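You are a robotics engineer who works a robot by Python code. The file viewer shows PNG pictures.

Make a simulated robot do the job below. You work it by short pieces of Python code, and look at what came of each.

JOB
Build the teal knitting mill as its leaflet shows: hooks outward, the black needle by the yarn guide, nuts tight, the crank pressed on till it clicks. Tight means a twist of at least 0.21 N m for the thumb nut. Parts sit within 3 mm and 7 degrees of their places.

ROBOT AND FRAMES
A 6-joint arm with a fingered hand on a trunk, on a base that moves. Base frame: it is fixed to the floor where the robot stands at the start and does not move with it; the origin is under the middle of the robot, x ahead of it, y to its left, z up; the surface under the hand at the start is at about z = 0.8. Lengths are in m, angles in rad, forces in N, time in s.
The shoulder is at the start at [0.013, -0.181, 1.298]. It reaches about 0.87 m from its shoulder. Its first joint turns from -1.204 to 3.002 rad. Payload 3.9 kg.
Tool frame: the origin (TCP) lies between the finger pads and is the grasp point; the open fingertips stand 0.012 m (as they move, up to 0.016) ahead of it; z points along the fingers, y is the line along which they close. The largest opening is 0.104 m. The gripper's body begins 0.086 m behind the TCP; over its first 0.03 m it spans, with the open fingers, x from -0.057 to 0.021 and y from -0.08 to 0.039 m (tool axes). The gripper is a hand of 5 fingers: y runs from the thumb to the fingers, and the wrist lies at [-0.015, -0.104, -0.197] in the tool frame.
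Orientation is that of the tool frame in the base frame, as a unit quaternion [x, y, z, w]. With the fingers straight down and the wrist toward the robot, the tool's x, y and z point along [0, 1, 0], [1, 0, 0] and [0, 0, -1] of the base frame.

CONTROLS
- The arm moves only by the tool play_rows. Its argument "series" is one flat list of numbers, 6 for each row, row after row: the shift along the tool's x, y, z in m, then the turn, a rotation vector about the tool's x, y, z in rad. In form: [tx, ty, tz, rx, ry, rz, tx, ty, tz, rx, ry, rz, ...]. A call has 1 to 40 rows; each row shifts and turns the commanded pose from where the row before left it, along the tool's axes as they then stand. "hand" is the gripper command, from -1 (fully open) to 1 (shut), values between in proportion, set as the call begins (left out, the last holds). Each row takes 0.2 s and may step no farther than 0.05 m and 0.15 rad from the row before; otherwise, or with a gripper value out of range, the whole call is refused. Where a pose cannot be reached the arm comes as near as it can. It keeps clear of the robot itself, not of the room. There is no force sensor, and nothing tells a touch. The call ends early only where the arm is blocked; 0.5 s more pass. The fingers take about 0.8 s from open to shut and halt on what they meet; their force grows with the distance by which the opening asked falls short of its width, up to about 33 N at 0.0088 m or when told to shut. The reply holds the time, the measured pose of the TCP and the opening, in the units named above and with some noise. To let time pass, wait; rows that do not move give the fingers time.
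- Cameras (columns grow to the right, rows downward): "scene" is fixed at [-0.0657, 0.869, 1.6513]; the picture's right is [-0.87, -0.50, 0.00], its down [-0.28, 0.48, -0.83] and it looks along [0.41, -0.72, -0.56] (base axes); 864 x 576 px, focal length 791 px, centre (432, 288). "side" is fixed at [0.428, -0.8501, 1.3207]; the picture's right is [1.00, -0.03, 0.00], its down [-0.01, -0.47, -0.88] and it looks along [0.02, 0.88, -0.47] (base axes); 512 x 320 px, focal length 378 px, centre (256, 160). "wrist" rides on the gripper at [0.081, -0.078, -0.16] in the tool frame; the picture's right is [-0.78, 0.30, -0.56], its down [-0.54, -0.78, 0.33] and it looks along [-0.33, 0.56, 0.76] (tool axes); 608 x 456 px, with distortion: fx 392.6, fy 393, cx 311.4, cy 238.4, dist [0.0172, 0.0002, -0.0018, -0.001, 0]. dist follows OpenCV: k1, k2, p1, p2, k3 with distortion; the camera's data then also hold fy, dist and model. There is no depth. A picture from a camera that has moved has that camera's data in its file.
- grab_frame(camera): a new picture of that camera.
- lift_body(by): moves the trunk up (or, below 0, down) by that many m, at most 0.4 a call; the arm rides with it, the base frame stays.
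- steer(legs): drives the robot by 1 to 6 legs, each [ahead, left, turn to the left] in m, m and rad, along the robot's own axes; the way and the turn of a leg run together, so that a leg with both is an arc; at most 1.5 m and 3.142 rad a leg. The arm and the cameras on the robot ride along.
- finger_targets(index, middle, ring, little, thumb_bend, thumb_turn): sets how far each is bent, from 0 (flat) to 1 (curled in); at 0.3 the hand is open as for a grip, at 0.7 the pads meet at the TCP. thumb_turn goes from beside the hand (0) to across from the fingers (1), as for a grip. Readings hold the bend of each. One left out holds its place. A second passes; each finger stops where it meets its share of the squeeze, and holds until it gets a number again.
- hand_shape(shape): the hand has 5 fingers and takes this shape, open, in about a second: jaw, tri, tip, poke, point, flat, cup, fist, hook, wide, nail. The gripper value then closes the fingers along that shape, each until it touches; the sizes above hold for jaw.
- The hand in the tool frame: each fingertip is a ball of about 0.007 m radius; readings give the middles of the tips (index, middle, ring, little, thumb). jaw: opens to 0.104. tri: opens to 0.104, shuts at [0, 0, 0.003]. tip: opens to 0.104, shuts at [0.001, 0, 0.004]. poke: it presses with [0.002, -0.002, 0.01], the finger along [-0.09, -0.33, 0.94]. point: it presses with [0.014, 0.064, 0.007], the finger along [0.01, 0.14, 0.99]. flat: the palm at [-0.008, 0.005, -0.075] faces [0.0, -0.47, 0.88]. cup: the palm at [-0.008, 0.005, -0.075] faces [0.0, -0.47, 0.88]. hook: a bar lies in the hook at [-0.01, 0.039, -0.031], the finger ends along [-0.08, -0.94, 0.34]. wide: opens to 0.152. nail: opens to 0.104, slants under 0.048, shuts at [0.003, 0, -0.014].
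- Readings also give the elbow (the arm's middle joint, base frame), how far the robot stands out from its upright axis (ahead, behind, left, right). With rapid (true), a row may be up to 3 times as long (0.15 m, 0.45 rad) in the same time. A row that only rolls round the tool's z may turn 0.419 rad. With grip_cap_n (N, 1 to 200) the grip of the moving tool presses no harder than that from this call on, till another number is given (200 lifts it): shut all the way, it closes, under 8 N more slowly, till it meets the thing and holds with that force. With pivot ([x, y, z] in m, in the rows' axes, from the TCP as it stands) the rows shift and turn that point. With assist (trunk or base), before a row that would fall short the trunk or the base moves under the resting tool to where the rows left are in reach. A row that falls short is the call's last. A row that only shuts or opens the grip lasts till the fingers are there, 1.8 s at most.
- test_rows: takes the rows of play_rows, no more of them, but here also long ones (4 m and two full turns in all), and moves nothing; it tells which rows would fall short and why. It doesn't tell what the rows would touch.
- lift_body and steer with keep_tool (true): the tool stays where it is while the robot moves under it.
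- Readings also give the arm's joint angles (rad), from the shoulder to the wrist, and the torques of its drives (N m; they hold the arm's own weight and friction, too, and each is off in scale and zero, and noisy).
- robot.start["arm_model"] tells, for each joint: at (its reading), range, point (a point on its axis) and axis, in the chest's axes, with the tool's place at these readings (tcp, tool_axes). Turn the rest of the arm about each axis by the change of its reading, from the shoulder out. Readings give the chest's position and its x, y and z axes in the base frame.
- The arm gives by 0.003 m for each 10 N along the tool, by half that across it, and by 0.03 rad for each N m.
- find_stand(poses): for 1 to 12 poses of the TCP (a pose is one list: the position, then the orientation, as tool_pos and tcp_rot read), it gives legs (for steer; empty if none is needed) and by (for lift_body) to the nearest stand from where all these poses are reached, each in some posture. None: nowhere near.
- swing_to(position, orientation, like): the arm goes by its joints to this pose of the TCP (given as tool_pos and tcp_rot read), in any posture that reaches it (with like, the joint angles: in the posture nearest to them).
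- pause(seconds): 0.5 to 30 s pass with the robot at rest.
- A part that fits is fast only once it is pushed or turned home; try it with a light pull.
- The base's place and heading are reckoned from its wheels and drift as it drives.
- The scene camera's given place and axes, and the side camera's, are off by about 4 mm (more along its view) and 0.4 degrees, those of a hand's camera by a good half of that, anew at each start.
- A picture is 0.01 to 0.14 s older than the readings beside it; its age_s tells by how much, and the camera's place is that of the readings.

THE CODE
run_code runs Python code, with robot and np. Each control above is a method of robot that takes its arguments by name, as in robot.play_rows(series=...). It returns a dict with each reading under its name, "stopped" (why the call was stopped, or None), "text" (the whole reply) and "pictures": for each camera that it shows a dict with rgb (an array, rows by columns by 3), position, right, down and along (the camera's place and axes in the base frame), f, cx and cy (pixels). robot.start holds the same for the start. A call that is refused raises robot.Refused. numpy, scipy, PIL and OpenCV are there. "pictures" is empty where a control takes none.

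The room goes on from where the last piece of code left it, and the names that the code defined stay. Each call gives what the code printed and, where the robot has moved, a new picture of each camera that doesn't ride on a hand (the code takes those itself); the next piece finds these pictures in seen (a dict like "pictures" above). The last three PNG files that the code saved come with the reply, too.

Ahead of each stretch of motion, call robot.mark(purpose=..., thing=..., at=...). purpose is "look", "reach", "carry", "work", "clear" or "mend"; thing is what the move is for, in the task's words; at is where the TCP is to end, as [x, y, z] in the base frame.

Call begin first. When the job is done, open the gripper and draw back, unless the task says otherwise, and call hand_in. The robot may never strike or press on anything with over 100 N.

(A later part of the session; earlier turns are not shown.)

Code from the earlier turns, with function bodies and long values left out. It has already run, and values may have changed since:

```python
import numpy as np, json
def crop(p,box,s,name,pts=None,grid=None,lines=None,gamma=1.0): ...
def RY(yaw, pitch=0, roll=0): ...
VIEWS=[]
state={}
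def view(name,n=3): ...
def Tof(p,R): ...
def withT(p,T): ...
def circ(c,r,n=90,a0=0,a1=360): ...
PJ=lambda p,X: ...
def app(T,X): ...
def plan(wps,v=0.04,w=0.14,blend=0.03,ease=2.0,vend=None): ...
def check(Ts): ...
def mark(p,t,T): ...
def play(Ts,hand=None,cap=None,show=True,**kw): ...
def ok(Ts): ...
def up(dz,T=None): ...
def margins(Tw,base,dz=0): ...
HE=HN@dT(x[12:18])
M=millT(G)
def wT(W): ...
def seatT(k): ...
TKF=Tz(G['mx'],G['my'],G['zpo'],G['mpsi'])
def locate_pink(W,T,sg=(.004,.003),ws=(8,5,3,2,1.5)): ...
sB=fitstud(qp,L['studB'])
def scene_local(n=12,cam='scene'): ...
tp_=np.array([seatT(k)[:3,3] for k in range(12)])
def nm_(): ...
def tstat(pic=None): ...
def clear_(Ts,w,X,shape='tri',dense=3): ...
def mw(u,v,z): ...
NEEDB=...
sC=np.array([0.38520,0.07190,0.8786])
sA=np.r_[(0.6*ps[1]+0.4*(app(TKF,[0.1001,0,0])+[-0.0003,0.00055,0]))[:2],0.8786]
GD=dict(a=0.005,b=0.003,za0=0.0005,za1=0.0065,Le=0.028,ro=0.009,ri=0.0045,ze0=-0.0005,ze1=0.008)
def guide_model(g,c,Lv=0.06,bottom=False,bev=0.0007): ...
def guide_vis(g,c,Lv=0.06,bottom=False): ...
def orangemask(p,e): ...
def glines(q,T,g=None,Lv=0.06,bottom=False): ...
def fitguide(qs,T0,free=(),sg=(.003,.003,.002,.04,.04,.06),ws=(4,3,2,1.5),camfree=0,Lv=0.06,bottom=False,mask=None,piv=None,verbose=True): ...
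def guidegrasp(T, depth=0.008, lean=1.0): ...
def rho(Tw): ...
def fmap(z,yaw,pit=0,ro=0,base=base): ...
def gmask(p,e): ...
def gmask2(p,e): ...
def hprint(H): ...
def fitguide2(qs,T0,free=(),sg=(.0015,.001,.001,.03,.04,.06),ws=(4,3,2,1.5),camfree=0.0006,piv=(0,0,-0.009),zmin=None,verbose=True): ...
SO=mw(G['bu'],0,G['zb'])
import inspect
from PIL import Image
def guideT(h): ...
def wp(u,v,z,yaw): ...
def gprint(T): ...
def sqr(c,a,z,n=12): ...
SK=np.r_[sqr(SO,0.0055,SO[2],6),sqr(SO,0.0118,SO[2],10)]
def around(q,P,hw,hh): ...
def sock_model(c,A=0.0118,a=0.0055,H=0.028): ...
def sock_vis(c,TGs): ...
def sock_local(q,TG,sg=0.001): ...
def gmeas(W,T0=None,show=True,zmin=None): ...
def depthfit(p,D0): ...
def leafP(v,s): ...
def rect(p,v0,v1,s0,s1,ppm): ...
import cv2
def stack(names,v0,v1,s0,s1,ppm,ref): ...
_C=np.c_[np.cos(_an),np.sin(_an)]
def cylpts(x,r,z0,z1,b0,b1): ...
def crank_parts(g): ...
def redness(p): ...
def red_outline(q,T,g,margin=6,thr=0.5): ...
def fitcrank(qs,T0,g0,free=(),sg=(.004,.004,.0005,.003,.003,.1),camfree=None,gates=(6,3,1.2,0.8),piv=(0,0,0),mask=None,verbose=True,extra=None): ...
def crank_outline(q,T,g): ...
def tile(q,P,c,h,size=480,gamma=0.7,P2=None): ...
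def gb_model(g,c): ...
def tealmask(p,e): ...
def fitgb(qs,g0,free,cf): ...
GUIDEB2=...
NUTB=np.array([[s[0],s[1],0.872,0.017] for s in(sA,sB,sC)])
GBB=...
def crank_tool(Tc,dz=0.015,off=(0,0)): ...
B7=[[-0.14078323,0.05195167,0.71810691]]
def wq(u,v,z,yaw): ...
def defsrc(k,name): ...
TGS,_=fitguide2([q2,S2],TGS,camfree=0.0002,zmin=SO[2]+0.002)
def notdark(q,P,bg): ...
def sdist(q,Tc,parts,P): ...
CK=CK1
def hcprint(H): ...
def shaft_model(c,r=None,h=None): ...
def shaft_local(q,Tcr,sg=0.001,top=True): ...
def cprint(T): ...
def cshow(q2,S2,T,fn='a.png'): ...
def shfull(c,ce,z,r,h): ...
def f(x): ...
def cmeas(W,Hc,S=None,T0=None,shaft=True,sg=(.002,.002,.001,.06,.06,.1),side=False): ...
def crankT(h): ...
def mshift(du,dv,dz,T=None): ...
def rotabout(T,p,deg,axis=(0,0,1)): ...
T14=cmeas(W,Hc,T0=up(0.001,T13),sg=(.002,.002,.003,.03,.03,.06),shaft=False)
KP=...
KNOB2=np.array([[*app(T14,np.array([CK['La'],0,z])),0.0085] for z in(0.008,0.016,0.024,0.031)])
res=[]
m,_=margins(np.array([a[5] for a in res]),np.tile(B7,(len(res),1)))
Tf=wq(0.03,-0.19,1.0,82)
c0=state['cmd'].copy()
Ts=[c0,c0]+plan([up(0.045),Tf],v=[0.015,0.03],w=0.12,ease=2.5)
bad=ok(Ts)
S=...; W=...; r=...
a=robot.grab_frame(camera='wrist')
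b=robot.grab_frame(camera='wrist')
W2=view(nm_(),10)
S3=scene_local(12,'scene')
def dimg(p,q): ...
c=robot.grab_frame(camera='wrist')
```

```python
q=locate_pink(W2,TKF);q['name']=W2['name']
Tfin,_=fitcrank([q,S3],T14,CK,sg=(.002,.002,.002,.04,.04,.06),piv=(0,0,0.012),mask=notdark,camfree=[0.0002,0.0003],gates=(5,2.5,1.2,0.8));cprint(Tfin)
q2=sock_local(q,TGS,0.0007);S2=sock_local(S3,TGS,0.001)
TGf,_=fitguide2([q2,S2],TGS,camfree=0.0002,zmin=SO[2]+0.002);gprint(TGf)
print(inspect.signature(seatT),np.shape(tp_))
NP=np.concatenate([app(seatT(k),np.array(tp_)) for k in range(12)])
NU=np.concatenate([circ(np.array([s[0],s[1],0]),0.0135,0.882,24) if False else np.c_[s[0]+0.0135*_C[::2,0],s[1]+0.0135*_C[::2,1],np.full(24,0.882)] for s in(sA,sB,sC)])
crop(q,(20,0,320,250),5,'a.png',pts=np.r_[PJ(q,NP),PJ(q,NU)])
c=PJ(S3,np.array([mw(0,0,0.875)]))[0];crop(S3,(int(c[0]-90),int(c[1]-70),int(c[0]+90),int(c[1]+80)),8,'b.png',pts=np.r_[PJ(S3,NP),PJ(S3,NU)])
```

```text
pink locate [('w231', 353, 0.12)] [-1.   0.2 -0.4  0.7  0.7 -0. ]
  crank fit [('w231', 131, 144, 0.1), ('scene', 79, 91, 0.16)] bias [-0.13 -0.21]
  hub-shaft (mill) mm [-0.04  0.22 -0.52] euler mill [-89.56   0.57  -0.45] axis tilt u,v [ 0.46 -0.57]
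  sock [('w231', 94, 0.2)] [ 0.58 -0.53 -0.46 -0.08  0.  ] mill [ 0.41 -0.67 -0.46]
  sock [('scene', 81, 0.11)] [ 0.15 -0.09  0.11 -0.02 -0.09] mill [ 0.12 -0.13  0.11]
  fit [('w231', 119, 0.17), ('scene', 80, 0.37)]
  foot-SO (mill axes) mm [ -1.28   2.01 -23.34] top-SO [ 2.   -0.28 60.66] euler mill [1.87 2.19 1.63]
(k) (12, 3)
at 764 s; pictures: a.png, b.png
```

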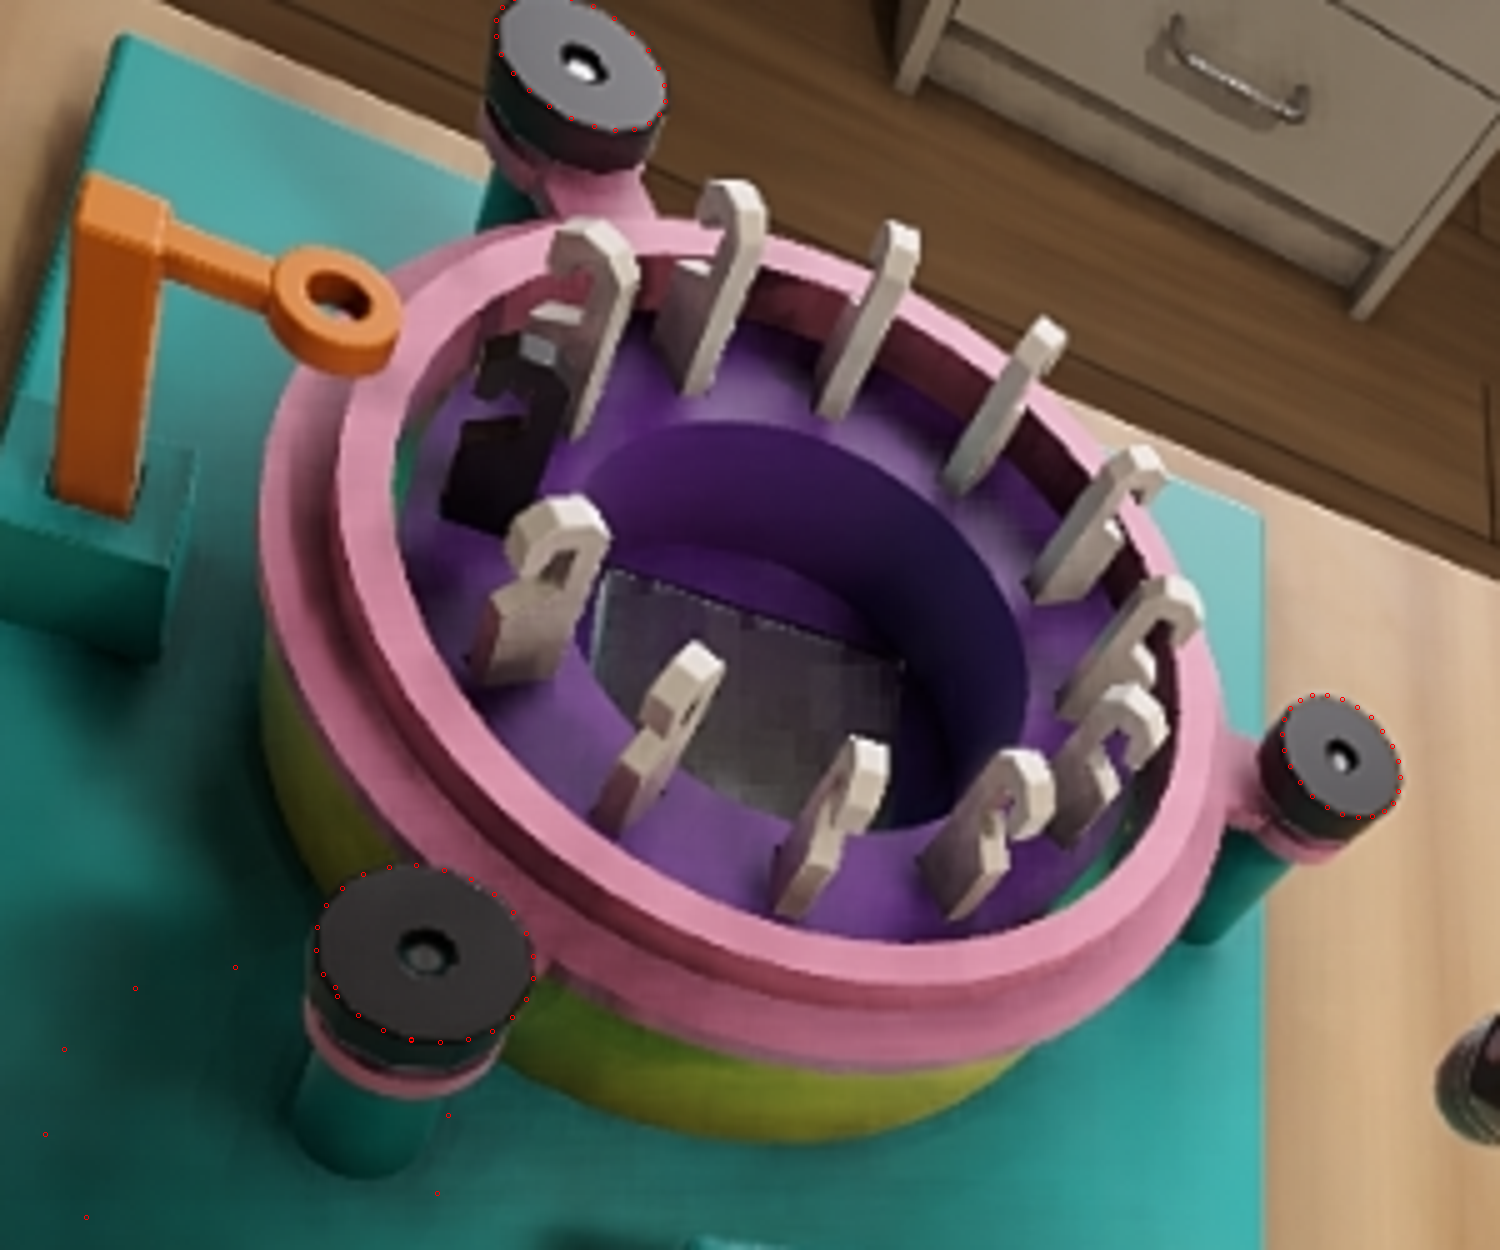

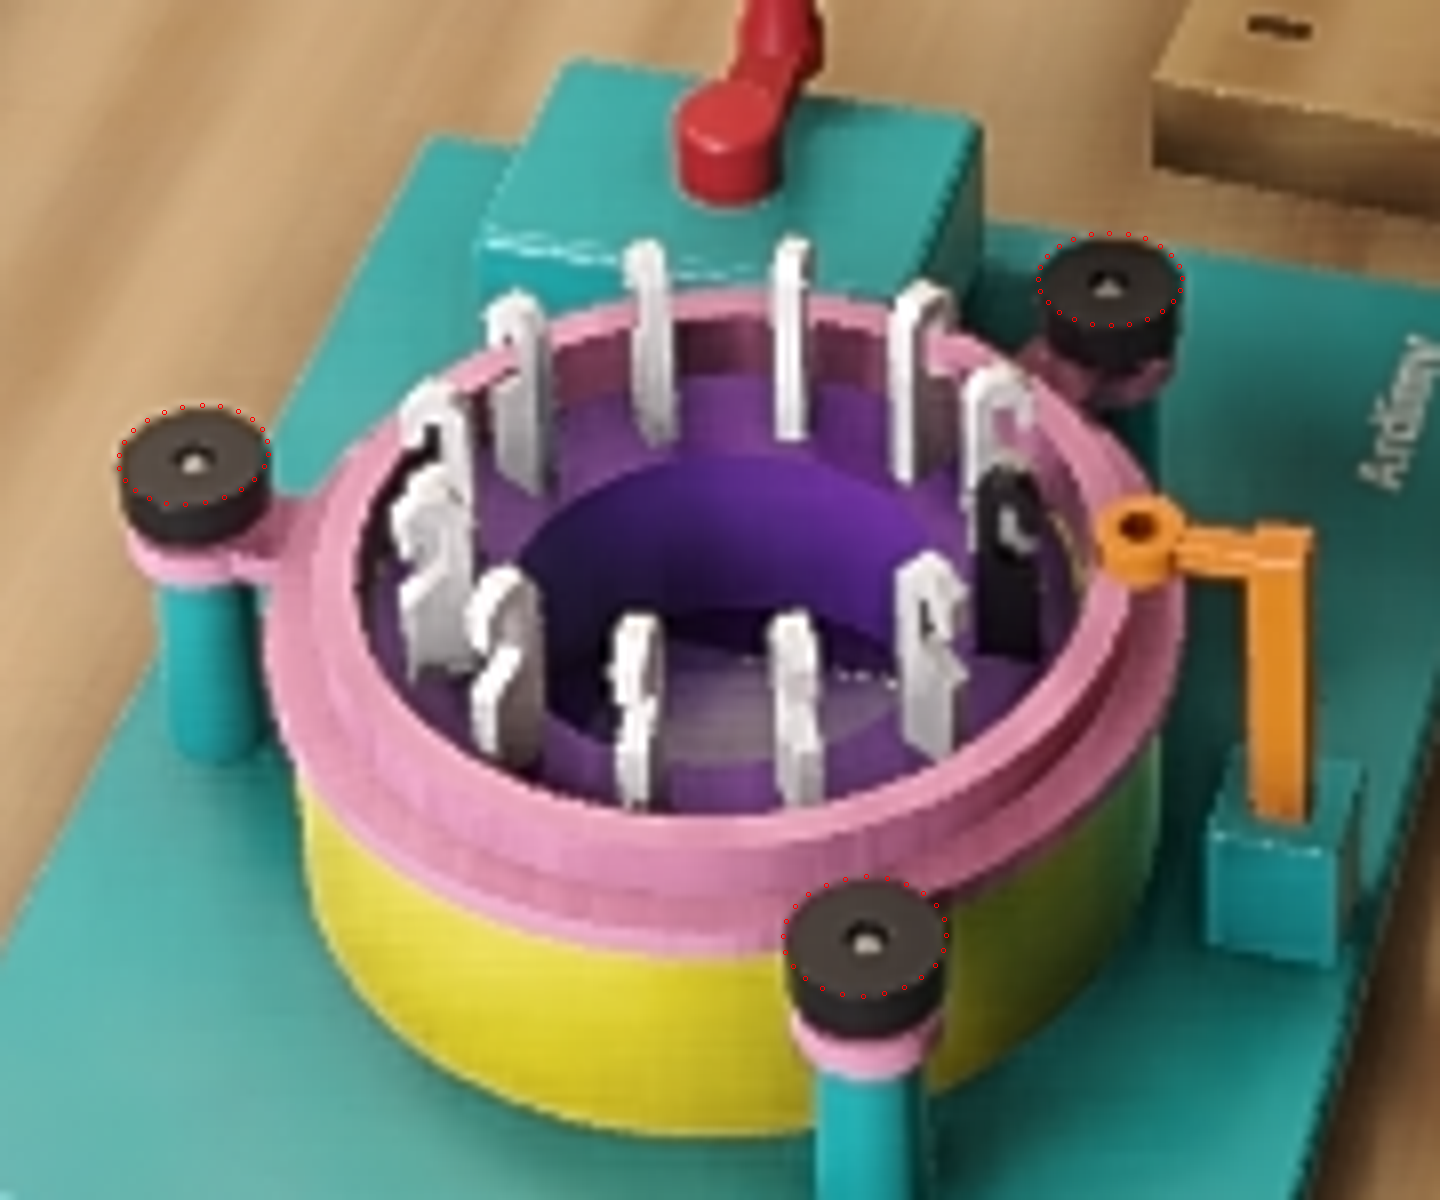

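```python
Tnom=guideT(-0.0245)
c=np.array([np.array(SO)+[0,0,0.03]+M[:3,0]*0.008])
Image.fromarray(np.concatenate([tile(q2,glines(q2,Tnom,GD,GD['Lv']),PJ(q2,c)[0]+[8,0],55,800,P2=q2['pts']),tile(S2,glines(S2,Tnom,GD,GD['Lv']),PJ(S2,c)[0],30,800,P2=S2['pts'])],1)).save('a.png')
Wr=[v for v in VIEWS if v['name']=='w217'][-1];qr=sock_local(dict(withT(Wr,wT(Wr)),name='w217'),TGS,0.0005)
D2=scene_local(16,'side')
Image.fromarray(np.concatenate([tile(qr,glines(qr,Tnom,GD,GD['Lv']),PJ(qr,c)[0]+[15,0],65,800,P2=qr['pts']),tile(D2,np.r_[glines(D2,Tnom,GD,GD['Lv']),PJ(D2,SK)],PJ(D2,c)[0],20,800,1.0)],1)).save('b.png')
crop(q,(20,0,320,250),5,'c.png',pts=PJ(q,np.array(tp_)))
```

```text
sock [('w217', 98, 0.13)] [-0.13  0.   -0.06  0.07  0.07] mill [-0.13  0.04 -0.06]
   side [('side', 217, 0.15)] [ 0.4 -0.2  0.5 -4. ]
at 772 s; pictures: a.png, b.png, c.png
```

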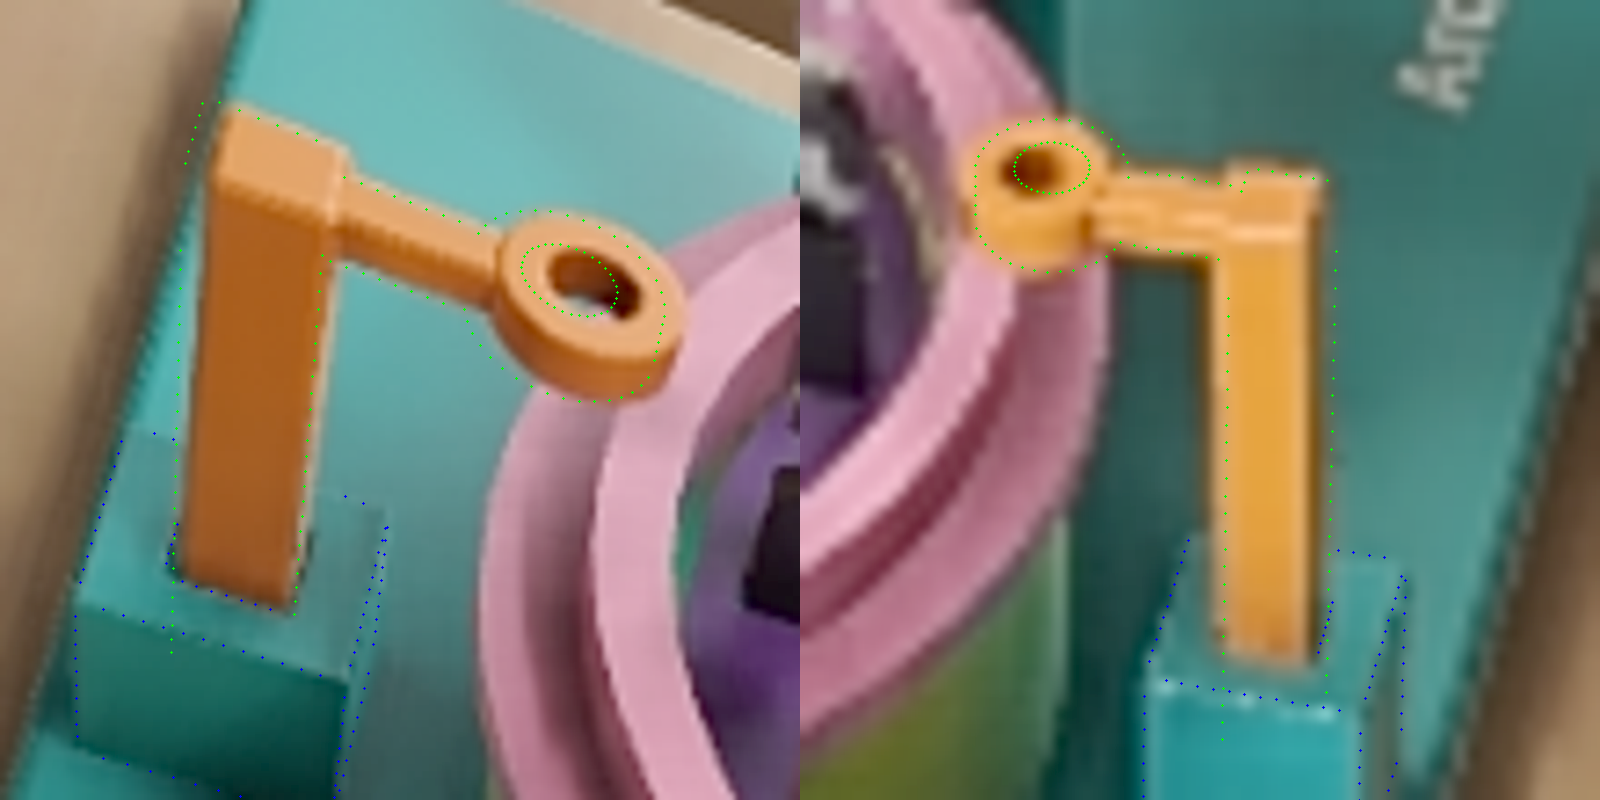

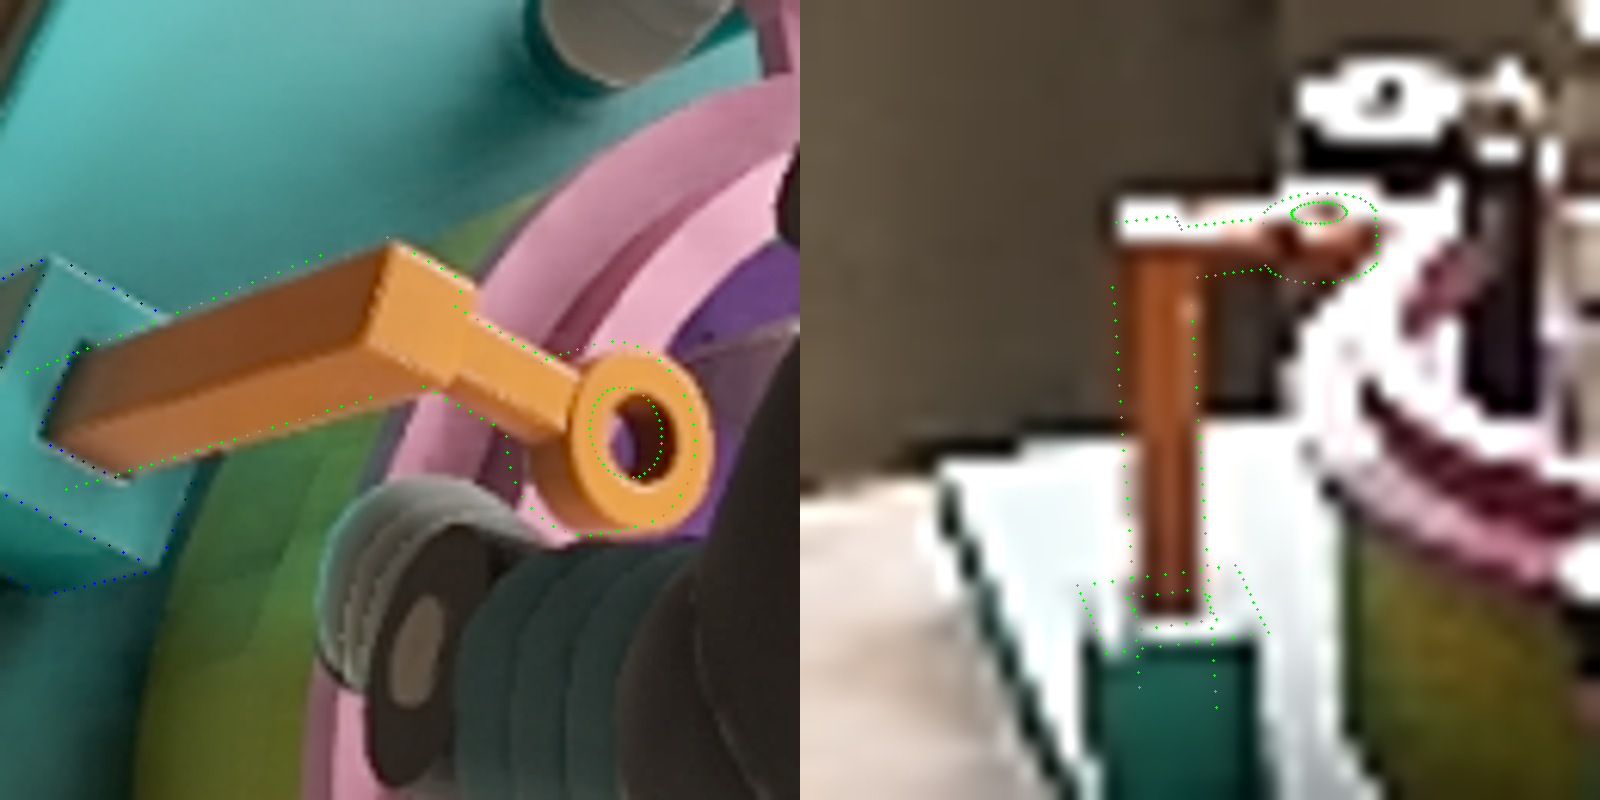

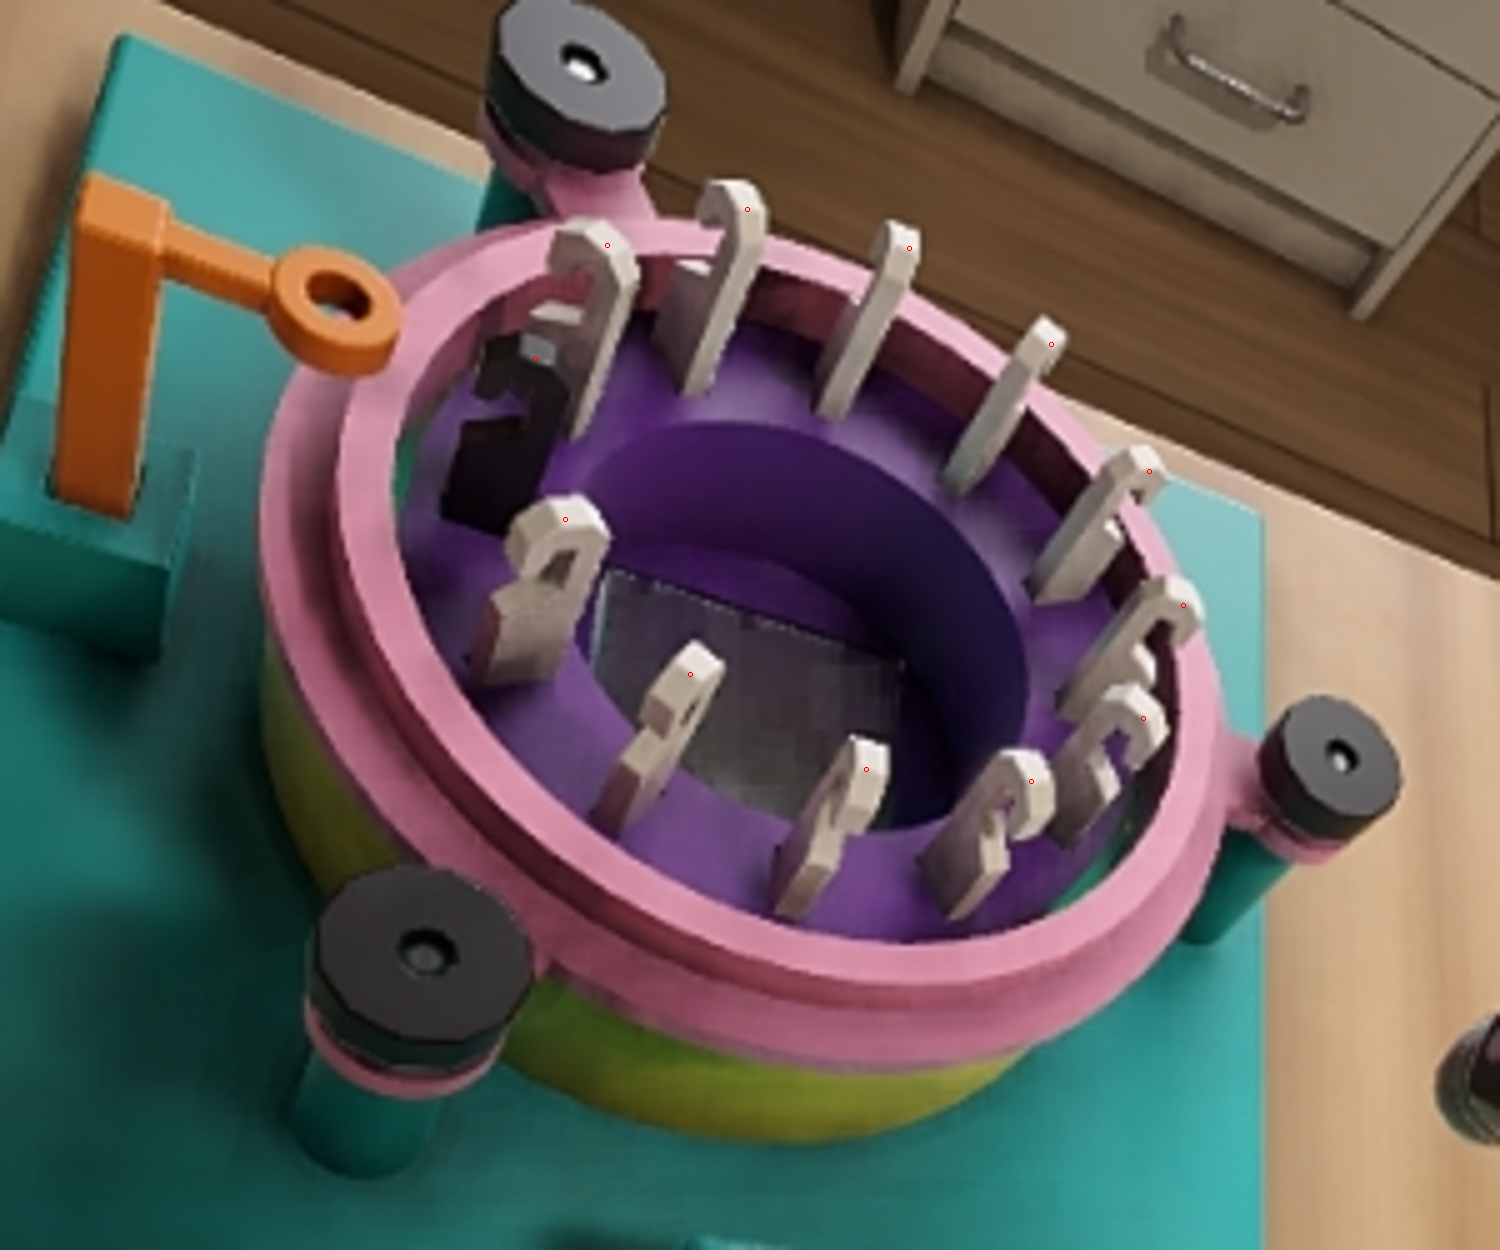

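```python
s0=robot.start['pictures']['scene']['rgb'];s1=np.clip(S3['rgb'],0,255).astype(np.uint8)
Image.fromarray(np.concatenate([s0,s1],0)).save('a.png')
A=cv2.GaussianBlur(s0.astype(np.float32),(0,0),1.0);B=cv2.GaussianBlur(s1.astype(np.float32),(0,0),1.0)
Image.fromarray(np.clip(128+1.5*(A-B),0,255).astype(np.uint8)).resize((1296,864)).save('b.png')
```

```text
at 772 s; pictures: a.png, b.png
```

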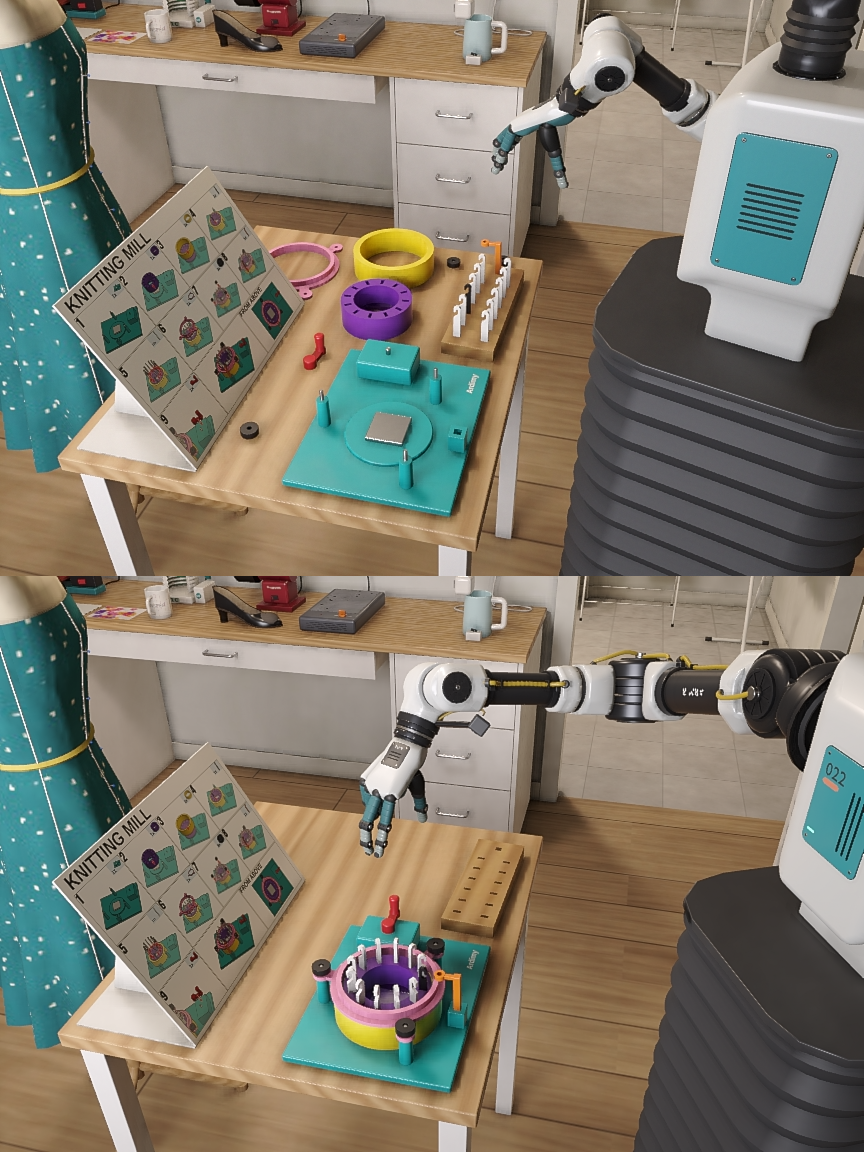

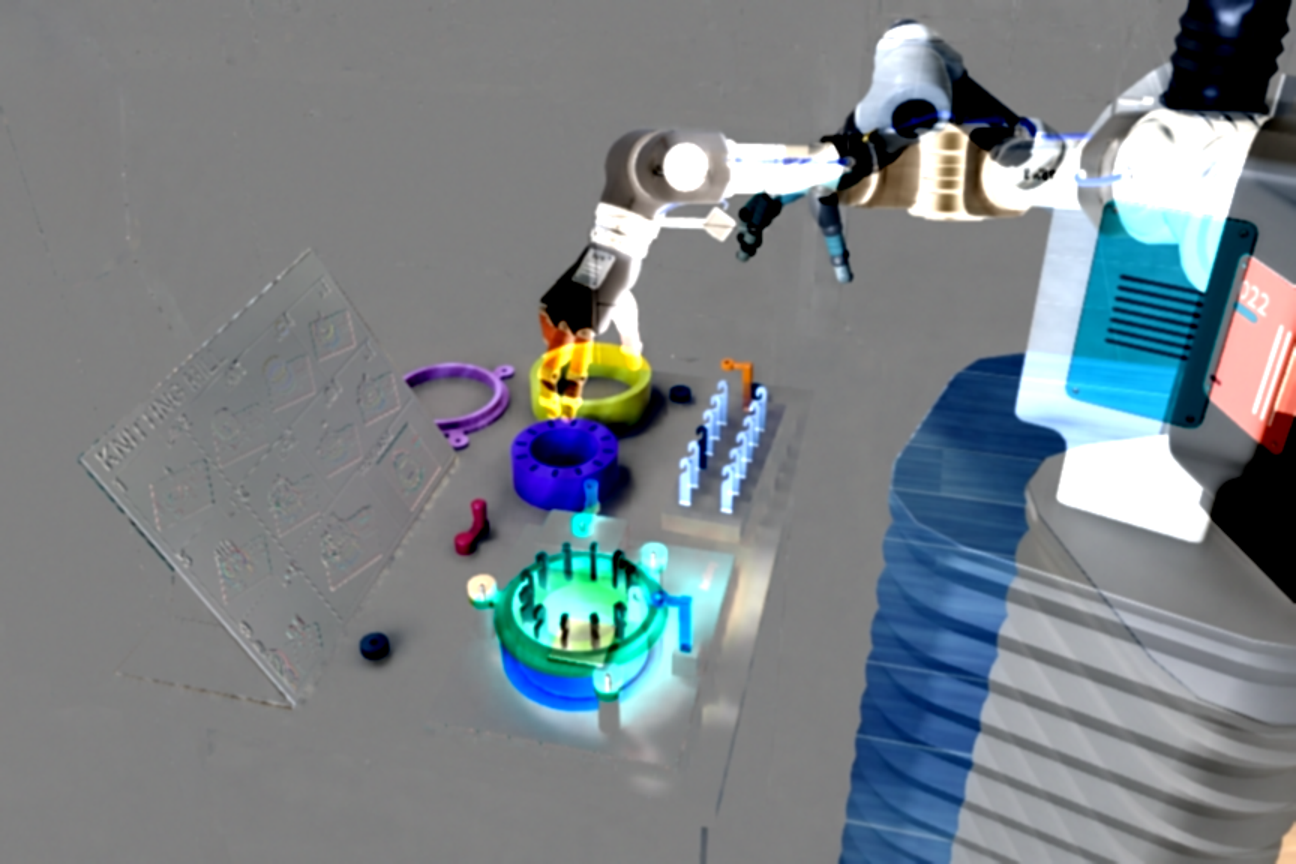

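```python
def shift(box,a,b):
    x0,y0,x1,y1=box;g0=cv2.GaussianBlur(a[y0:y1,x0:x1].astype(np.float32).mean(2),(0,0),1);g1=cv2.GaussianBlur(b[y0:y1,x0:x1].astype(np.float32).mean(2),(0,0),1)
    return cv2.findTransformECC(g0,g1,np.eye(2,3,dtype=np.float32),cv2.MOTION_TRANSLATION,(3,100,1e-6),None,1)[1][:,2].round(2)
for n,b in(('leaflet',(120,250,250,380)),('leaflet foot',(70,420,200,475)),('base corner',(275,465,340,505)),('desk',(150,10,400,70))):print(n,shift(b,s0,S3['rgb']),'px (about 1.5 mm per px)')
```

```text
leaflet [-0.02  0.29] px (about 1.5 mm per px)
leaflet foot [-0.48  0.36] px (about 1.5 mm per px)
base corner [ 0.17 -0.01] px (about 1.5 mm per px)
desk [-0.01  0.01] px (about 1.5 mm per px)
at 772 s; pictures: none, as the robot has not moved
```

Request:
hand_in()

```text
Handed in.
```

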